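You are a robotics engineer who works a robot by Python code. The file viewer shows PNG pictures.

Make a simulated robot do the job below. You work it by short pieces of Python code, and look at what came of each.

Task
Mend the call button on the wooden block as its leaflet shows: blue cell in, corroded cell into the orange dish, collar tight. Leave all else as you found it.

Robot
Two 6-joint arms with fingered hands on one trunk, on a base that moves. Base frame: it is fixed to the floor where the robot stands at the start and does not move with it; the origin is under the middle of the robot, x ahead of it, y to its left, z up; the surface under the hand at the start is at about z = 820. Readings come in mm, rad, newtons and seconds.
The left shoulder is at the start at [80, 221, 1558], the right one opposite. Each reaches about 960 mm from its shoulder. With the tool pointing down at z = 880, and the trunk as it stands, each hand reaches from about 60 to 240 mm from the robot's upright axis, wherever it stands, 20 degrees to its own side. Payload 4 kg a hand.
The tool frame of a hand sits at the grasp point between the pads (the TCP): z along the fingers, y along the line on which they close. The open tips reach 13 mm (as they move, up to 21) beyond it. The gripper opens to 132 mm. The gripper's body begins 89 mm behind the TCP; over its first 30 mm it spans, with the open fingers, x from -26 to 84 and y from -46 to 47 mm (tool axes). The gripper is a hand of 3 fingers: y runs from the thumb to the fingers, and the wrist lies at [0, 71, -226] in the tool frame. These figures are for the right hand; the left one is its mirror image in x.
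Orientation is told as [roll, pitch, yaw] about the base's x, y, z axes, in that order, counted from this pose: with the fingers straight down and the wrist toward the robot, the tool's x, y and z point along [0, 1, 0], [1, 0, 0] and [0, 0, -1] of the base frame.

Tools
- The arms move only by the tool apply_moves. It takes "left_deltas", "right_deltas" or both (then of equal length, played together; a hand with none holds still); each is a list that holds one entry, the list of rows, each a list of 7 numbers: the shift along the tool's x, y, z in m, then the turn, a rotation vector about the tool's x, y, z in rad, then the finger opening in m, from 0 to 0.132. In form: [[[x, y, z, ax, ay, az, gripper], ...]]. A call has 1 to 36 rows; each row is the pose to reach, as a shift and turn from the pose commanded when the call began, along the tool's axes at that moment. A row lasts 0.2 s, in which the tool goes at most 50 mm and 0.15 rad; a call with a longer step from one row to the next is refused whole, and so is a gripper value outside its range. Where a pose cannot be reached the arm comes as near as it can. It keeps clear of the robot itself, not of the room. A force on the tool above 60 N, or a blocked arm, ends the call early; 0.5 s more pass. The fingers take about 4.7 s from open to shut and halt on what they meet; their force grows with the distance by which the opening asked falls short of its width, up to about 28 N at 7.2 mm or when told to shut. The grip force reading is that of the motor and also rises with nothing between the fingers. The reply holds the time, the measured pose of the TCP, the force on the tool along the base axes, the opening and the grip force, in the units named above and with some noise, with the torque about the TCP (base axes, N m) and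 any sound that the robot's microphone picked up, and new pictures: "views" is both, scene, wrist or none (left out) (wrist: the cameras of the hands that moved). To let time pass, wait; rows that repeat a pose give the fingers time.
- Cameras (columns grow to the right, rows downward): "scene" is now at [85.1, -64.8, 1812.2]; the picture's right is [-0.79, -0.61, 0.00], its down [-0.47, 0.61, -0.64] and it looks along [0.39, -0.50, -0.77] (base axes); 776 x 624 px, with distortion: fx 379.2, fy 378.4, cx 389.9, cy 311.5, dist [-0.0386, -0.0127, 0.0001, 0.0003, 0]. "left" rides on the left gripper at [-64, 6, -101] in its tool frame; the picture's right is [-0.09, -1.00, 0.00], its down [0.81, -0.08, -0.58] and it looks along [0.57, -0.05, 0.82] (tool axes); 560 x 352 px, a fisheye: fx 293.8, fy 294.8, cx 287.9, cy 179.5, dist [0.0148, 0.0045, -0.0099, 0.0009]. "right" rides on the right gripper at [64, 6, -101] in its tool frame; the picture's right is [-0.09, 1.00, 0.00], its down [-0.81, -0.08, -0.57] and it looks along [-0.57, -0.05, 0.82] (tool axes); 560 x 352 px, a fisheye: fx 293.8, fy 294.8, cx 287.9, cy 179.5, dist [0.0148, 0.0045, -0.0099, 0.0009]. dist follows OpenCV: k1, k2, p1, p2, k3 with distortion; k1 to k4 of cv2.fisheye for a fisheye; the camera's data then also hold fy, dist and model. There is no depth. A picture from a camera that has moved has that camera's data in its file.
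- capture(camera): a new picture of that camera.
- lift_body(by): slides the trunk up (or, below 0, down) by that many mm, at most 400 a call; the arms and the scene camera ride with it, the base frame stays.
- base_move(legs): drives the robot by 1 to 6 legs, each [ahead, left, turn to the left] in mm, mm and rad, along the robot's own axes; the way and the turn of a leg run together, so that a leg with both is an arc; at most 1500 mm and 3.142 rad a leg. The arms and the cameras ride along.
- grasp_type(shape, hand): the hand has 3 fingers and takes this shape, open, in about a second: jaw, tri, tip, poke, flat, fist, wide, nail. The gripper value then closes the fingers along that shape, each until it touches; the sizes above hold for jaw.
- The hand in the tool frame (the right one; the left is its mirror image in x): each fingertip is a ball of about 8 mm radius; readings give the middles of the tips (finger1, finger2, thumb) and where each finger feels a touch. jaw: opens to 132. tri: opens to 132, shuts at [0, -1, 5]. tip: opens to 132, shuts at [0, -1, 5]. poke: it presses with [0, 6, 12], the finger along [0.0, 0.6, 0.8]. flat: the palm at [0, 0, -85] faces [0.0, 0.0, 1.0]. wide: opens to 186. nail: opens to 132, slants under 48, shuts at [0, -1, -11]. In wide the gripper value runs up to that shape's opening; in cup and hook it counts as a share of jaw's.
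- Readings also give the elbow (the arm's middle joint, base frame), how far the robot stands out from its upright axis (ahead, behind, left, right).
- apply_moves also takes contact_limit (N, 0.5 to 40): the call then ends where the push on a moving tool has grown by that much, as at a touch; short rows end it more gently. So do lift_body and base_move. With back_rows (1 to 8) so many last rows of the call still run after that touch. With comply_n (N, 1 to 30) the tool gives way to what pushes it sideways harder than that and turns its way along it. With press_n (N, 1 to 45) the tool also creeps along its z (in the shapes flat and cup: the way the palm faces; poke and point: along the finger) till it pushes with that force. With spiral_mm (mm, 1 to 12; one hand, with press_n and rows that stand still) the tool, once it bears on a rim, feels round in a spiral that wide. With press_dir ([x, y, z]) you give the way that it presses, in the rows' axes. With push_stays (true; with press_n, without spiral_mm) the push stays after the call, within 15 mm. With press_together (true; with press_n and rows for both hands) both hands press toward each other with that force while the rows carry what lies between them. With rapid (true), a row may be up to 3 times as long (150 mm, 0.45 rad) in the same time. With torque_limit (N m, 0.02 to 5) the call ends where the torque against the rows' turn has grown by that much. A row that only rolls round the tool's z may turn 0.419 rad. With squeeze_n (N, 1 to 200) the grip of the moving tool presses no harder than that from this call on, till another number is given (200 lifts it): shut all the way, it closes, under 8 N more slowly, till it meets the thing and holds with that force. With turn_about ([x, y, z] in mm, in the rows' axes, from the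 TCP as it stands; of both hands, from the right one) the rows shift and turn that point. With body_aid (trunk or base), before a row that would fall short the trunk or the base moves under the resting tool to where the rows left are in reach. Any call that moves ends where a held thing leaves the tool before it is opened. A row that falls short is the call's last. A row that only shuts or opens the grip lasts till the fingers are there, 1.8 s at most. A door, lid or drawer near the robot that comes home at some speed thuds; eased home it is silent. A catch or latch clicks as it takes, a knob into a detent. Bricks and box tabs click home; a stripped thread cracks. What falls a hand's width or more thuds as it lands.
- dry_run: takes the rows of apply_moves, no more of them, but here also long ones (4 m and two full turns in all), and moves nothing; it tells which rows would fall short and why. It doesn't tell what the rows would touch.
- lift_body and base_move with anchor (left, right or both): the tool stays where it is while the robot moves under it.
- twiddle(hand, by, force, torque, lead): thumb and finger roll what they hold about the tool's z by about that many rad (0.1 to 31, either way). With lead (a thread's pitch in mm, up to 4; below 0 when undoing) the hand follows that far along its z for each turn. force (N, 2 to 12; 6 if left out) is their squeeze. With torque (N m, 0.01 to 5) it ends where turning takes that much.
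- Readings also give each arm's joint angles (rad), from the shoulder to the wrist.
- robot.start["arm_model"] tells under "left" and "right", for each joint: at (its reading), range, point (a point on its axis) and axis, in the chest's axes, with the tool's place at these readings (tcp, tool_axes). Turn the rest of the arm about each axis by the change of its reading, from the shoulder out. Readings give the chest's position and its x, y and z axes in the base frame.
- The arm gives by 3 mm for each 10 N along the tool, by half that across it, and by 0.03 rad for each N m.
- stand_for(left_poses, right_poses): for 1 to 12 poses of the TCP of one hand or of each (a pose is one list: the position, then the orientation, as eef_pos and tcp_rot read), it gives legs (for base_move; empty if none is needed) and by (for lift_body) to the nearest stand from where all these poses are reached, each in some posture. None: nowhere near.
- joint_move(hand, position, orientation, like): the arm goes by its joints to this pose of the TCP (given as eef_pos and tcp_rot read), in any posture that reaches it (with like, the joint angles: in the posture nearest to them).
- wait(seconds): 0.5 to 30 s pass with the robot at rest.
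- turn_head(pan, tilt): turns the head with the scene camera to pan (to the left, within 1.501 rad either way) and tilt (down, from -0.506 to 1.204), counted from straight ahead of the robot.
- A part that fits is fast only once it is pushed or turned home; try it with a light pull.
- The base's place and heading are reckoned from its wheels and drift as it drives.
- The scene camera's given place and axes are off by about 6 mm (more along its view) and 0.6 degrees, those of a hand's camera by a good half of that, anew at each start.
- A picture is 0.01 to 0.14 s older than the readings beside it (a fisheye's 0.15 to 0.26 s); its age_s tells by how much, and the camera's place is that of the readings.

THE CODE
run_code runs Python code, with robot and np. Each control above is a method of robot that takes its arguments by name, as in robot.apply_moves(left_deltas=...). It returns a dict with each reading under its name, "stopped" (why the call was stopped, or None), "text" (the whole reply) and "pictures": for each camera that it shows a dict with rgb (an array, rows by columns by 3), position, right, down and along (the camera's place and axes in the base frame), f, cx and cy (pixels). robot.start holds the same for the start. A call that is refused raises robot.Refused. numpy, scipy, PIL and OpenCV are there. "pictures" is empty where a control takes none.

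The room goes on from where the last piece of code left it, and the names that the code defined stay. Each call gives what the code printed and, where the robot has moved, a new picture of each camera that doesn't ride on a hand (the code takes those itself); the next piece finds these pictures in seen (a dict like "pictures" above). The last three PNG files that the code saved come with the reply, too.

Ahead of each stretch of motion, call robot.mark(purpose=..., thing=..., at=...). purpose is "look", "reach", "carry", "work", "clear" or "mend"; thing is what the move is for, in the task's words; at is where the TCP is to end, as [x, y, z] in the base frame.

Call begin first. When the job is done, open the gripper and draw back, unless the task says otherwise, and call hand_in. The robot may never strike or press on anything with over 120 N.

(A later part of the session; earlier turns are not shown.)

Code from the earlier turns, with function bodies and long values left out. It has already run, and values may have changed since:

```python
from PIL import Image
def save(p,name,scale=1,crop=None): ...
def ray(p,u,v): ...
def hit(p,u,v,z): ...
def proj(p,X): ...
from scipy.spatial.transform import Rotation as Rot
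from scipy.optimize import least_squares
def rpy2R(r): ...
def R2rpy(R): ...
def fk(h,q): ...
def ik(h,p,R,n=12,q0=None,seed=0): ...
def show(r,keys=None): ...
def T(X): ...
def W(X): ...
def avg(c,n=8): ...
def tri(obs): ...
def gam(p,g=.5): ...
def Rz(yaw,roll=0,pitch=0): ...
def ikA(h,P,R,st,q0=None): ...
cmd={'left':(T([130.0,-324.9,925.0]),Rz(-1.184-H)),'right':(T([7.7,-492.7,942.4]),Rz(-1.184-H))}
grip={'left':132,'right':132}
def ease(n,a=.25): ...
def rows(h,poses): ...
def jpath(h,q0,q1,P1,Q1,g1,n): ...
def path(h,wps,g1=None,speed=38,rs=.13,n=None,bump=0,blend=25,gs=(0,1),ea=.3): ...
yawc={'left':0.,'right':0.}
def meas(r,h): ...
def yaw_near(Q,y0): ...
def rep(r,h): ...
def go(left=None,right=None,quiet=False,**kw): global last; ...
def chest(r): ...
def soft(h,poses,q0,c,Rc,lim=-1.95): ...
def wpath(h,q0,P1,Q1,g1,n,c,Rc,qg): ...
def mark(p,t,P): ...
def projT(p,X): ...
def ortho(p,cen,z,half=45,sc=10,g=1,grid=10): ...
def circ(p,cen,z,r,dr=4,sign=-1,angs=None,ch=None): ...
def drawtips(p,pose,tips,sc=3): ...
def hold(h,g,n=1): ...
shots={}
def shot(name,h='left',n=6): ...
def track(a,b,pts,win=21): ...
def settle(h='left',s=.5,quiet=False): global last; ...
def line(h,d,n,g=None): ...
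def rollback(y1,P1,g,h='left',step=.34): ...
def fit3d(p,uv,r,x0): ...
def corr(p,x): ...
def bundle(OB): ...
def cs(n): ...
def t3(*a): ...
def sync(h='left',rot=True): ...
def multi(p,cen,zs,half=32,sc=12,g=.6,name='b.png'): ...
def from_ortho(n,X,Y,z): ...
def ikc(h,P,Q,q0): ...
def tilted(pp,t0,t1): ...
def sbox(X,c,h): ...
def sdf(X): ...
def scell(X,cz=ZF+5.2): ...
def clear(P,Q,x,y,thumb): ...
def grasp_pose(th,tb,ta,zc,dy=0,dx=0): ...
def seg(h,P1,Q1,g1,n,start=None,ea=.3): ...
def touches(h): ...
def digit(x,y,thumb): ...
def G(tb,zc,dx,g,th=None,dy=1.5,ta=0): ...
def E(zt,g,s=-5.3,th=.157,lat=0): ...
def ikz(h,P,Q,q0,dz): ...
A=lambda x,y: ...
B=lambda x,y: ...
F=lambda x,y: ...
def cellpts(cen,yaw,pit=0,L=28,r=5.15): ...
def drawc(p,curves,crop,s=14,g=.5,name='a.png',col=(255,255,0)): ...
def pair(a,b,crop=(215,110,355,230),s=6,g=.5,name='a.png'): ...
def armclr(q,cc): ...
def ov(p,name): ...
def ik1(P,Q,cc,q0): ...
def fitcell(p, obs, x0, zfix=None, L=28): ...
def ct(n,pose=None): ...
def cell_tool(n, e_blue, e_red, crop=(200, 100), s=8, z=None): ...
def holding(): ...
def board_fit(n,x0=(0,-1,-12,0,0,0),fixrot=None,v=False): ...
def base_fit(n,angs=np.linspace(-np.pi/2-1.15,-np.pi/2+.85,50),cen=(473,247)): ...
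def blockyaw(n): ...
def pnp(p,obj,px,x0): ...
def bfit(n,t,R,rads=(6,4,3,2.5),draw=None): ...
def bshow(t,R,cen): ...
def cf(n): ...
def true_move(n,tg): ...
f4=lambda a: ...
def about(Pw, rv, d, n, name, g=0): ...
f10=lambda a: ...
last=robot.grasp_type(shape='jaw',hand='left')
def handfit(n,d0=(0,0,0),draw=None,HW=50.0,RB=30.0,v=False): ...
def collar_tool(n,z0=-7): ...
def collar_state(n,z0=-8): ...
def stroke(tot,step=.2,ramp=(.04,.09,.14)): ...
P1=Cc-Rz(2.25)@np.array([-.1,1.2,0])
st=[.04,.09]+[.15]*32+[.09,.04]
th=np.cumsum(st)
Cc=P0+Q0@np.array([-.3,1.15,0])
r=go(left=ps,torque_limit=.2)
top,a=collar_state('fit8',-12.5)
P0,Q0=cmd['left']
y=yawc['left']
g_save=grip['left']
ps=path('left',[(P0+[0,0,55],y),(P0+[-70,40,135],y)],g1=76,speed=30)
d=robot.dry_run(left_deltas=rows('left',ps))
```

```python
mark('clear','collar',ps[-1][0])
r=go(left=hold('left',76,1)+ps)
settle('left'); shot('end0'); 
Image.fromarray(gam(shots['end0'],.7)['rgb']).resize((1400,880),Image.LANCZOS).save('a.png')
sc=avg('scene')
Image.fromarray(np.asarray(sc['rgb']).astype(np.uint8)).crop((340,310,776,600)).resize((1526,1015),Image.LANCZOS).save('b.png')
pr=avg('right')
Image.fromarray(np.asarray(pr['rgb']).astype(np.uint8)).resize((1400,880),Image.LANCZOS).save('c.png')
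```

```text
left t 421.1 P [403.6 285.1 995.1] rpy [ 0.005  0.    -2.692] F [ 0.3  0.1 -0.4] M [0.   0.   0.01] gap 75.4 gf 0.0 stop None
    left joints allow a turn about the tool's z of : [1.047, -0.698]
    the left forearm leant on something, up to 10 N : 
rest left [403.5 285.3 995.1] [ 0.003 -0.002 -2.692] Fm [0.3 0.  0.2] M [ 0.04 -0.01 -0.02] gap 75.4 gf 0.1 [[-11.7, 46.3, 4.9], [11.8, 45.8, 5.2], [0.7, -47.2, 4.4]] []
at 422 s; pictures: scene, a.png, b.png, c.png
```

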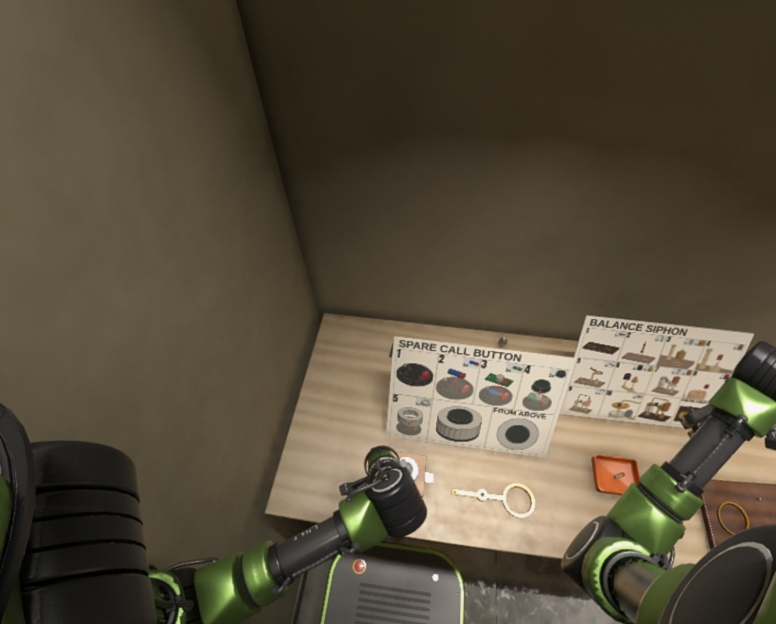

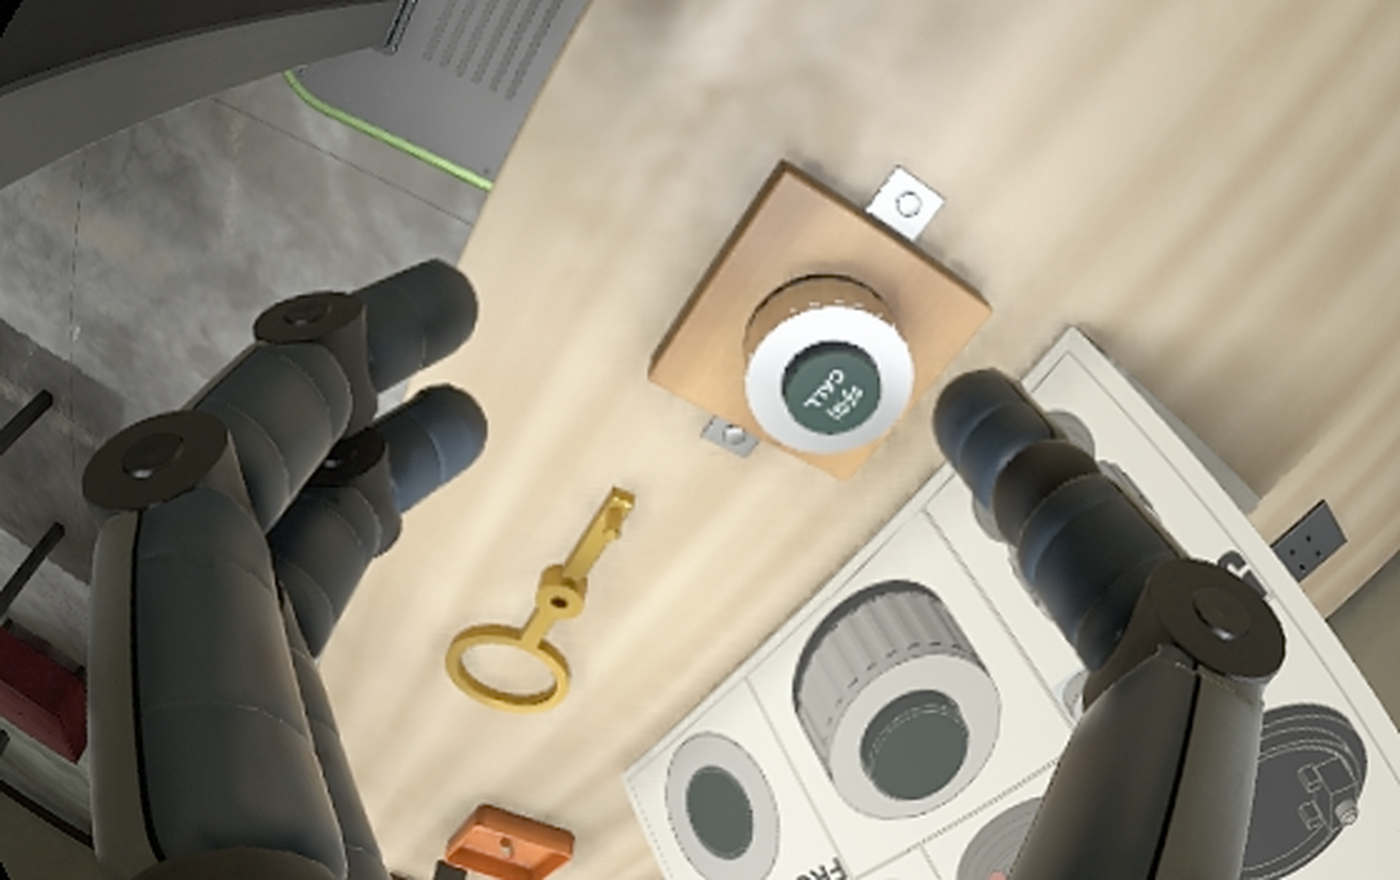

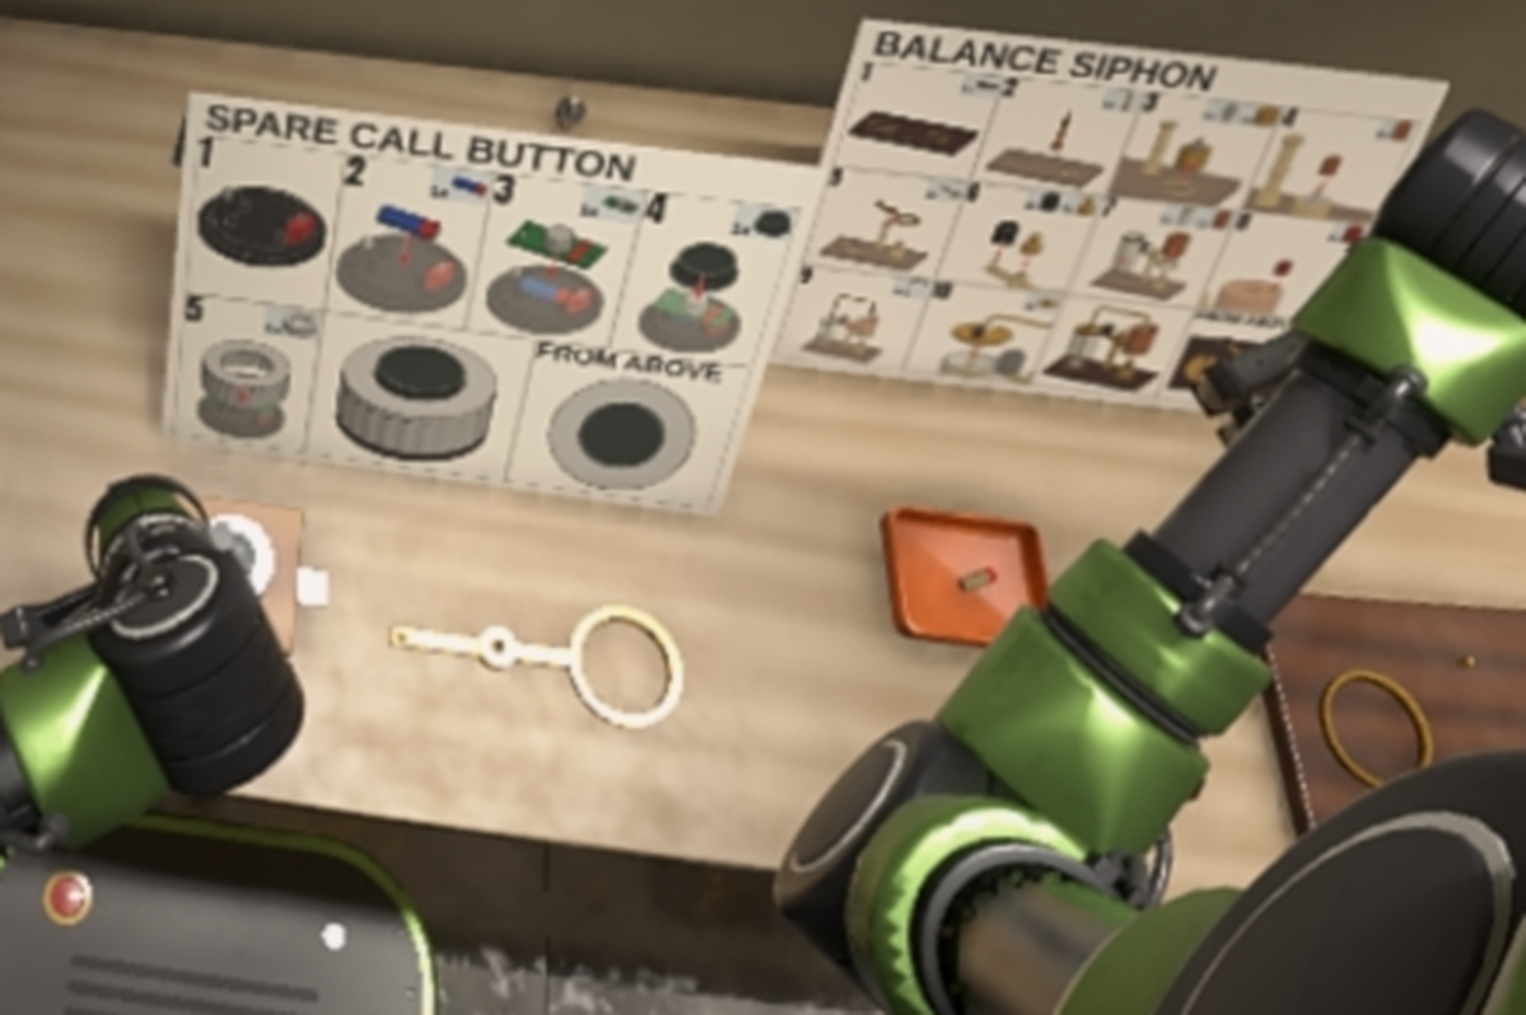

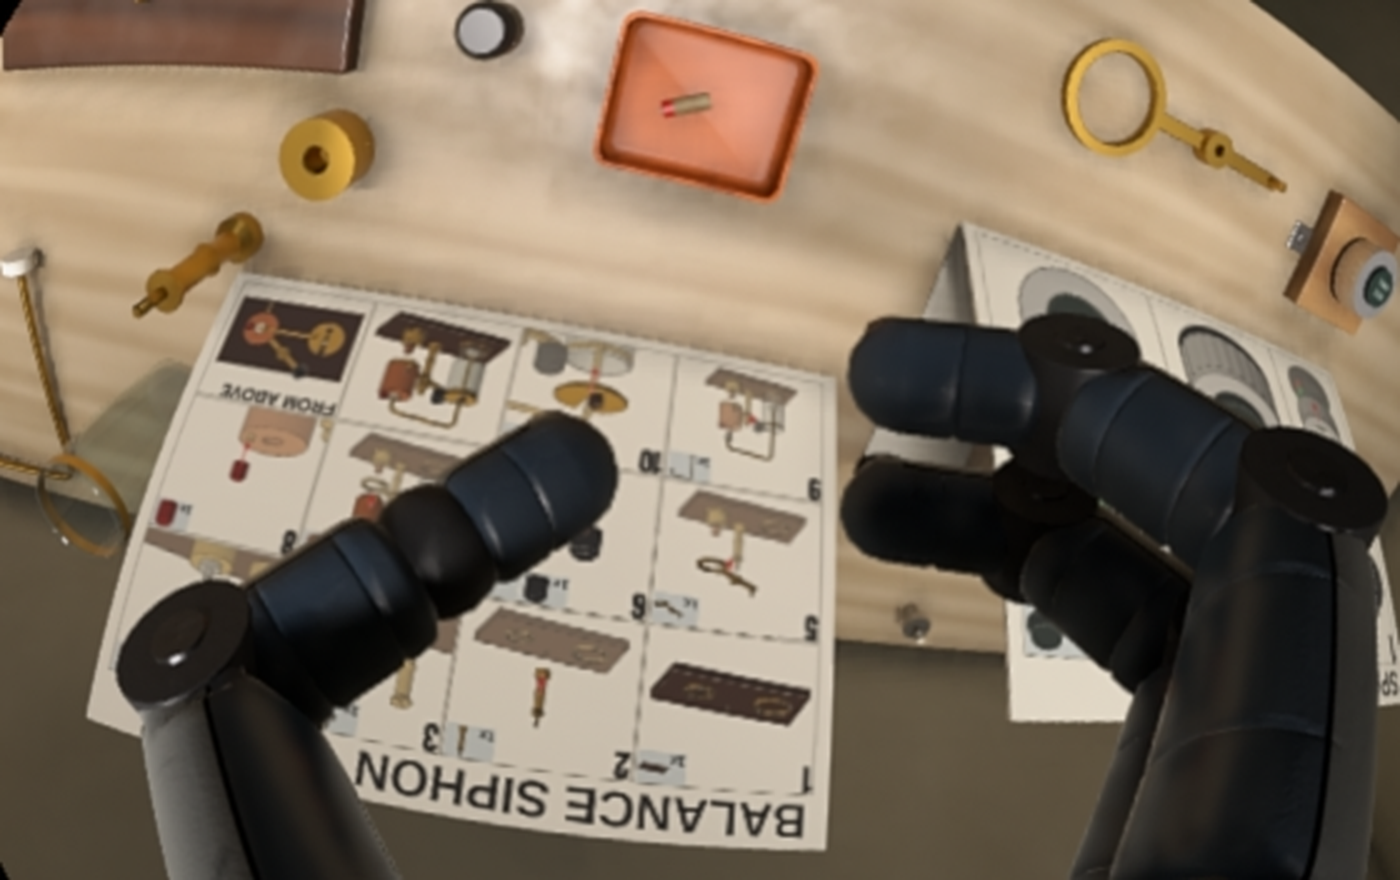

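```python
print(r['text']); print('-----'); print(last['text'])
print('elbow T',T(last['left_elbow']), 'before',T([500.4,-12.0,1207.9]),T([511.0,13.2,1208.4]))
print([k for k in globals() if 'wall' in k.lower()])
```

```text
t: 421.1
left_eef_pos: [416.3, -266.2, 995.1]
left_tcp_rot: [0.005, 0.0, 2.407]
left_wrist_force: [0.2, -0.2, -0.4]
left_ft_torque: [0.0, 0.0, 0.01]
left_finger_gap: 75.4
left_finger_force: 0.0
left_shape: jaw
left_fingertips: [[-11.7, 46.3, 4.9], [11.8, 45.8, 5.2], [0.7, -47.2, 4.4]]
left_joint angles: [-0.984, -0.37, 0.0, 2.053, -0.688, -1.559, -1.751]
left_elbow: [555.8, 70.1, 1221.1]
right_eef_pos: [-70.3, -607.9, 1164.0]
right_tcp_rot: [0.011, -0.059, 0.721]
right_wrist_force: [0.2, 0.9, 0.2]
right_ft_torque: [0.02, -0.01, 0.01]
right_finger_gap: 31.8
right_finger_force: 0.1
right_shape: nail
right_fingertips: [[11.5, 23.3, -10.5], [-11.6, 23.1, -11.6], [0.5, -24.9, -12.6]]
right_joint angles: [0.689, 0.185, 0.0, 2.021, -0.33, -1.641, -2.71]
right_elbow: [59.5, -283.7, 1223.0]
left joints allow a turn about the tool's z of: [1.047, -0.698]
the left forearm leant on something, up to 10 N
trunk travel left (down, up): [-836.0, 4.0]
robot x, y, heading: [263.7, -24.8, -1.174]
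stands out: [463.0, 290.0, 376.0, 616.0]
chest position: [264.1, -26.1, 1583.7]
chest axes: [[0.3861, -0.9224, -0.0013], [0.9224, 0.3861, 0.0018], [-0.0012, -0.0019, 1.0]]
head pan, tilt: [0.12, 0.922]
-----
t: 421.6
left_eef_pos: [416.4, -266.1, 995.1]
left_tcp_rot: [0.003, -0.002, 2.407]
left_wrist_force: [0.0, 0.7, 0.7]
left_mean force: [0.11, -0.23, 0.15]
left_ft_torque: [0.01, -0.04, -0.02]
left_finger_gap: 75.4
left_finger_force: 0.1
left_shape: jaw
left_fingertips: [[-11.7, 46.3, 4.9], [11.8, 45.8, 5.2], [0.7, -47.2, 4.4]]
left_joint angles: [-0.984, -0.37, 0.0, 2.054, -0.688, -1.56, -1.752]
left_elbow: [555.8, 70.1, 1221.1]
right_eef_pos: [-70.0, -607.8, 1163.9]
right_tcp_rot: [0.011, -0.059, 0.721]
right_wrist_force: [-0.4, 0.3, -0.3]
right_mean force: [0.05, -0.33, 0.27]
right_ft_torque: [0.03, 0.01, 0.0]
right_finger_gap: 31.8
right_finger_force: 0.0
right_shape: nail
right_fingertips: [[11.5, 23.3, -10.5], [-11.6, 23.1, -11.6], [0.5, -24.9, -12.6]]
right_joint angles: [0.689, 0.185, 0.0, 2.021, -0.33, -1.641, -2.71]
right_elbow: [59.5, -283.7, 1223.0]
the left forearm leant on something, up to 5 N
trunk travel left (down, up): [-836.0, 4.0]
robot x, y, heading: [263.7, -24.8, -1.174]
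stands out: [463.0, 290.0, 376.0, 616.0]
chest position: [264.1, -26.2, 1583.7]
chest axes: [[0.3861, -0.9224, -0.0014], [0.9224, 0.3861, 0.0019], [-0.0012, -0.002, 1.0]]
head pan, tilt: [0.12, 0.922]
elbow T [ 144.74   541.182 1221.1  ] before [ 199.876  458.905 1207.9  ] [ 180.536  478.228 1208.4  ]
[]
at 422 s; pictures: none, as the robot has not moved
```

```python
am=robot.start['arm_model']['left']; print(am)
```

```text
{'at': [-0.50684, 0.50492, 0.0, 0.89553, 0.35046, -2.00695, 0.55571], 'range': [[-1.8675, 1.8675], [-1.15192, 2.16421], [0.0, 0.0], [0.03491, 2.56563], [-2.86234, 2.86234], [-2.00713, 2.00713], [-3.00197, 3.00197]], 'point': [[74.7, 222.0, 103.8], [75.0, 222.0, 0.2], [122.9, 195.5, -98.1], [263.6, 117.6, -308.9], [352.5, 68.3, -364.6], [553.0, -43.0, -403.3], [508.3, -43.0, -457.1]], 'axis': [[-0.0032, 0.0007, 1.0], [-0.4854, -0.8743, -0.0009], [0.0, 0.0, 0.0], [-0.4854, -0.8743, -0.0009], [-0.8622, 0.4785, 0.1663], [-0.4062, -0.8491, 0.3376], [0.6387, 0.0004, 0.7694]], 'slides': [False, False, False, False, False, False, False], 'tcp': [483.5, -43.2, -629.2], 'tool_axes': [[0.0002, 1.0, -0.0007], [1.0, -0.0002, 0.0053], [0.0053, -0.0007, -1.0]]}
at 422 s; pictures: none, as the robot has not moved
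```

```python
def fkL(q,rd):
    R=np.eye(3);t=np.zeros(3);pts=[]
    for i in range(7):
        ax=np.array(am['axis'][i]);p=np.array(am['point'][i]);pts.append(R@p+t)
        if not ax.any(): continue
        Ri=Rot.from_rotvec(ax/np.linalg.norm(ax)*(q[i]-am['at'][i])).as_matrix(); t=t+R@(p-Ri@p);R=R@Ri
    C=np.array(rd['chest axes']).T;c=np.array(rd['chest position'])
    return c+C@(R@np.array(am['tcp'])+t),C@R@np.array(am['tool_axes']).T,[c+C@p for p in pts]
q0=np.array(last['left_joint angles']);Pb,Qb,pts=fkL(q0,last);print(T(Pb),T(pts[3]))
TM=np.array([T(e) for e in np.eye(3)]).T
def ikL(P,Q):
    f=lambda q:np.r_[T(fkL(q,last)[0])-P,300*Rot.from_matrix((TM@fkL(q,last)[1]).T@Q).as_rotvec(),q[2]]
    s=least_squares(f,q0);return s.x,[T(p).round(0) for p in fkL(s.x,last)[2][3:6]]
for dd in ([0,0,0],[0,-60,0],[40,-40,0],[40,-80,0],[20,-100,0],[60,-60,0]):
    q,pp=ikL(cmd['left'][0]+dd,cmd['left'][1]);print(dd,q.round(2),pp)
```

```text
[398.926 285.927 996.386] [ 141.15   540.713 1220.932]
[0, 0, 0] [-0.97 -0.36 -0.    2.04 -0.69 -1.56 -1.75] [array([ 142.,  536., 1220.]), array([ 207.,  444., 1194.]), array([ 340.,  255., 1220.])]
[0, -60, 0] [-1.08 -0.22 -0.    1.93 -0.7  -1.66 -1.68] [array([ 176.,  497., 1210.]), array([ 231.,  397., 1188.]), array([ 340.,  195., 1220.])]
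[40, -40, 0] [-0.94 -0.21  0.    1.92 -0.68 -1.56 -1.8 ] [array([ 174.,  490., 1209.]), array([ 242.,  399., 1187.]), array([ 380.,  215., 1220.])]
[40, -80, 0] [-1.01 -0.12 -0.    1.84 -0.69 -1.61 -1.75] [array([ 194.,  464., 1207.]), array([ 256.,  368., 1186.]), array([ 380.,  175., 1220.])]
[20, -100, 0] [-1.09 -0.1  -0.    1.82 -0.7  -1.67 -1.69] [array([ 198.,  458., 1207.]), array([ 252.,  357., 1186.]), array([ 360.,  155., 1220.])]
[60, -60, 0] [-0.92 -0.13 -0.    1.85 -0.68 -1.56 -1.81] [array([ 190.,  467., 1208.]), array([ 260.,  377., 1186.]), array([ 400.,  195., 1220.])]
at 422 s; pictures: none, as the robot has not moved
```

```python
P0,Q0=cmd['left']
ps=seg('left',P0+[15,-70,0],Q0,76,5)
mark('mend','left forearm off the wall',ps[-1][0])
r=go(left=ps)
settle('left'); print([l for l in last['text'].split('\n') if 'lean' in l], T(last['left_elbow']))
shot('end1')
Image.fromarray(gam(shots['end1'],.7)['rgb']).resize((1400,880),Image.LANCZOS).save('a.png')
sc=avg('scene')
Image.fromarray(np.asarray(sc['rgb']).astype(np.uint8)).crop((260,300,776,600)).resize((1548,900),Image.LANCZOS).save('b.png')
```

```text
left t 423.8 P [417.4 218.1 991.4] rpy [ 0.003 -0.002 -2.69 ] F [0.4 0.1 0.4] M [-0.02  0.01  0.02] gap 75.4 gf 0.0 stop None
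    left joints allow a turn about the tool's z of : [1.047, -0.524]
    the left forearm leant on something, up to 5 N : 
rest left [417.4 218.3 991.4] [ 0.003 -0.002 -2.692] Fm [-0.1  0.2 -0.1] M [-0.01 -0.03 -0.01] gap 75.4 gf 0.2 [[-11.7, 46.3, 4.9], [11.8, 45.8, 5.2], [0.7, -47.2, 4.4]] []
[] [ 183.104  490.895 1210.   ]
at 424 s; pictures: scene, a.png, b.png
```

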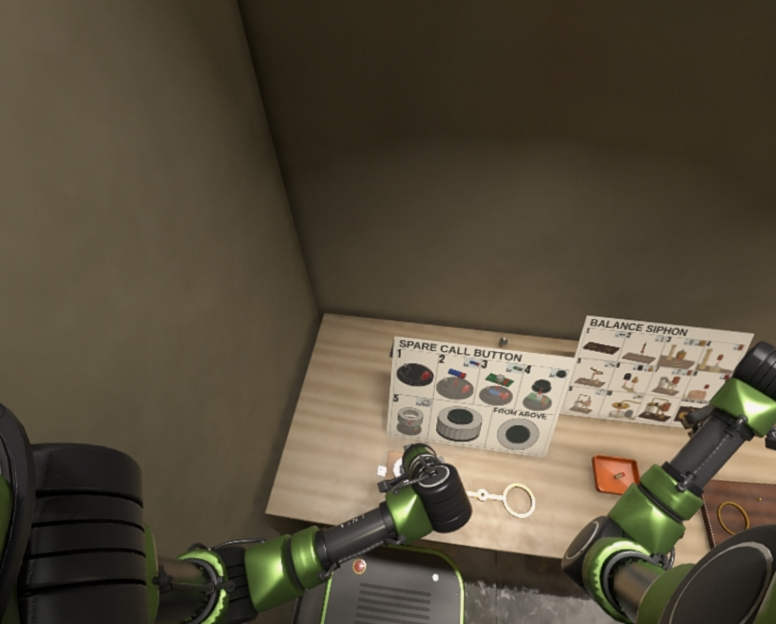

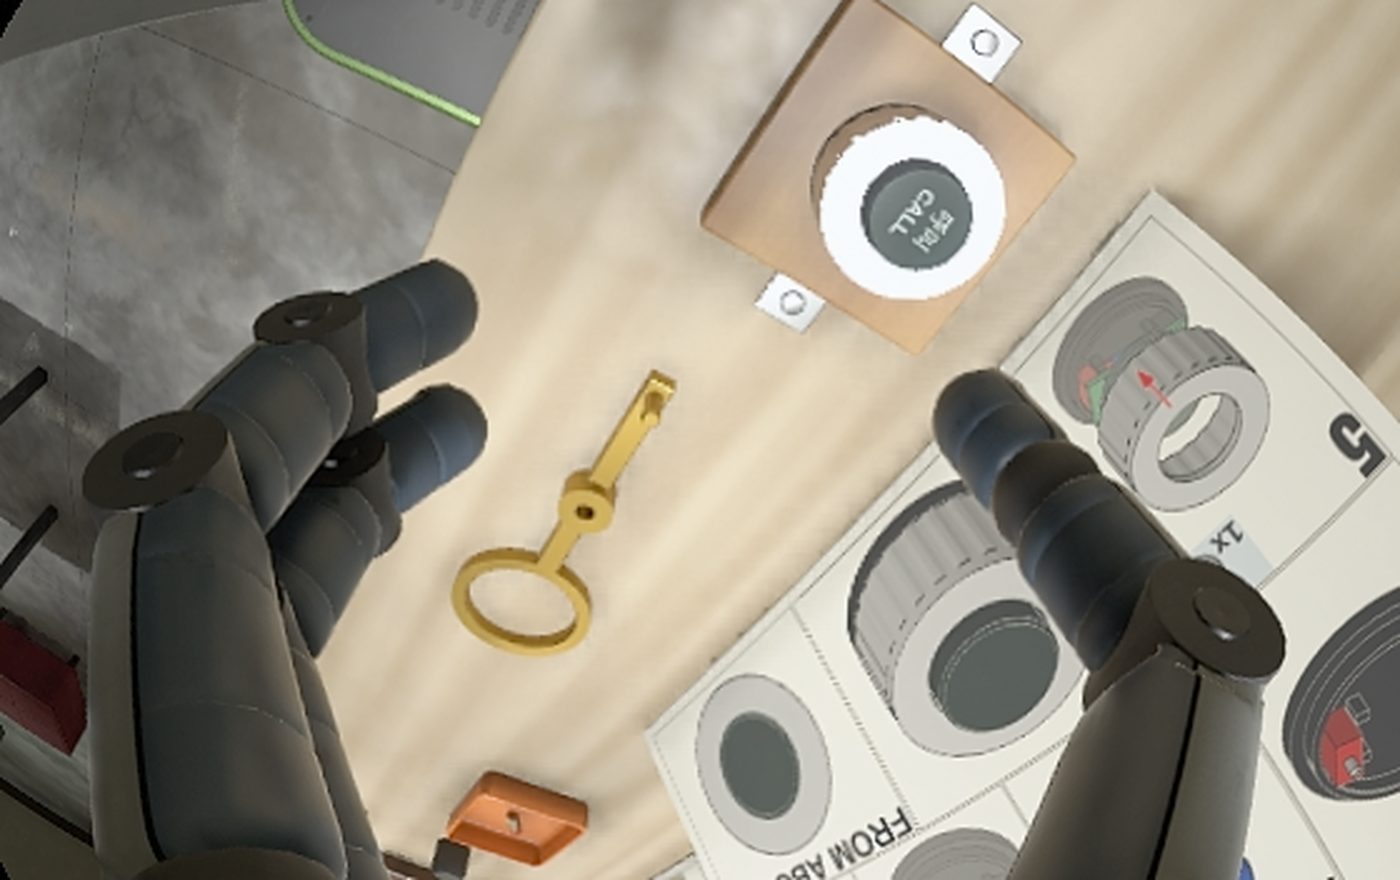

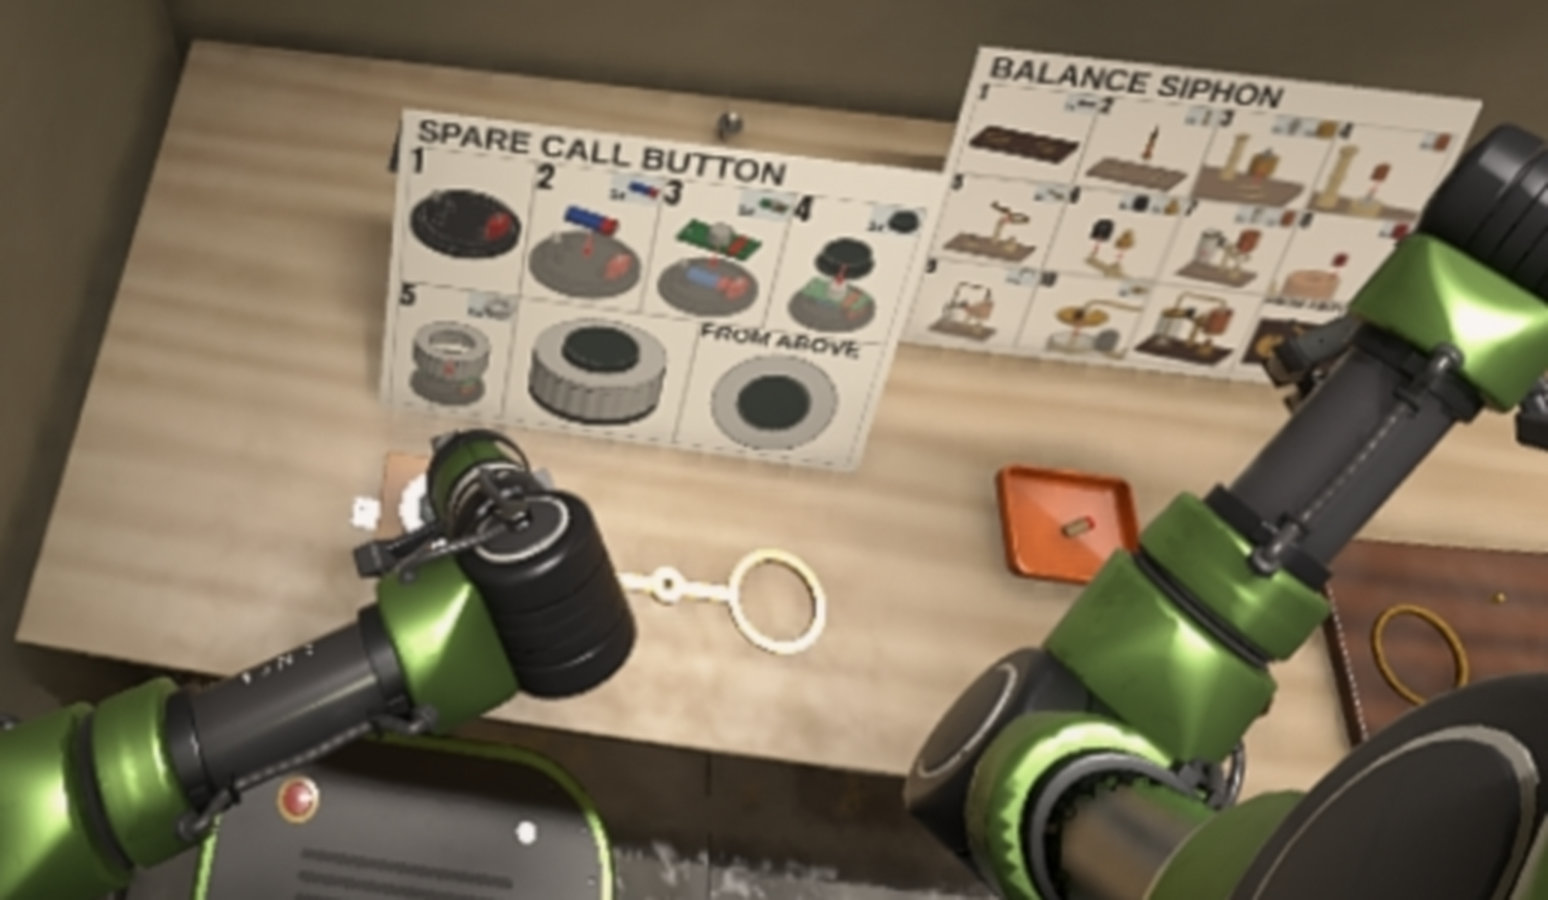

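Request:
hand_in()

```text
Handed in.
```

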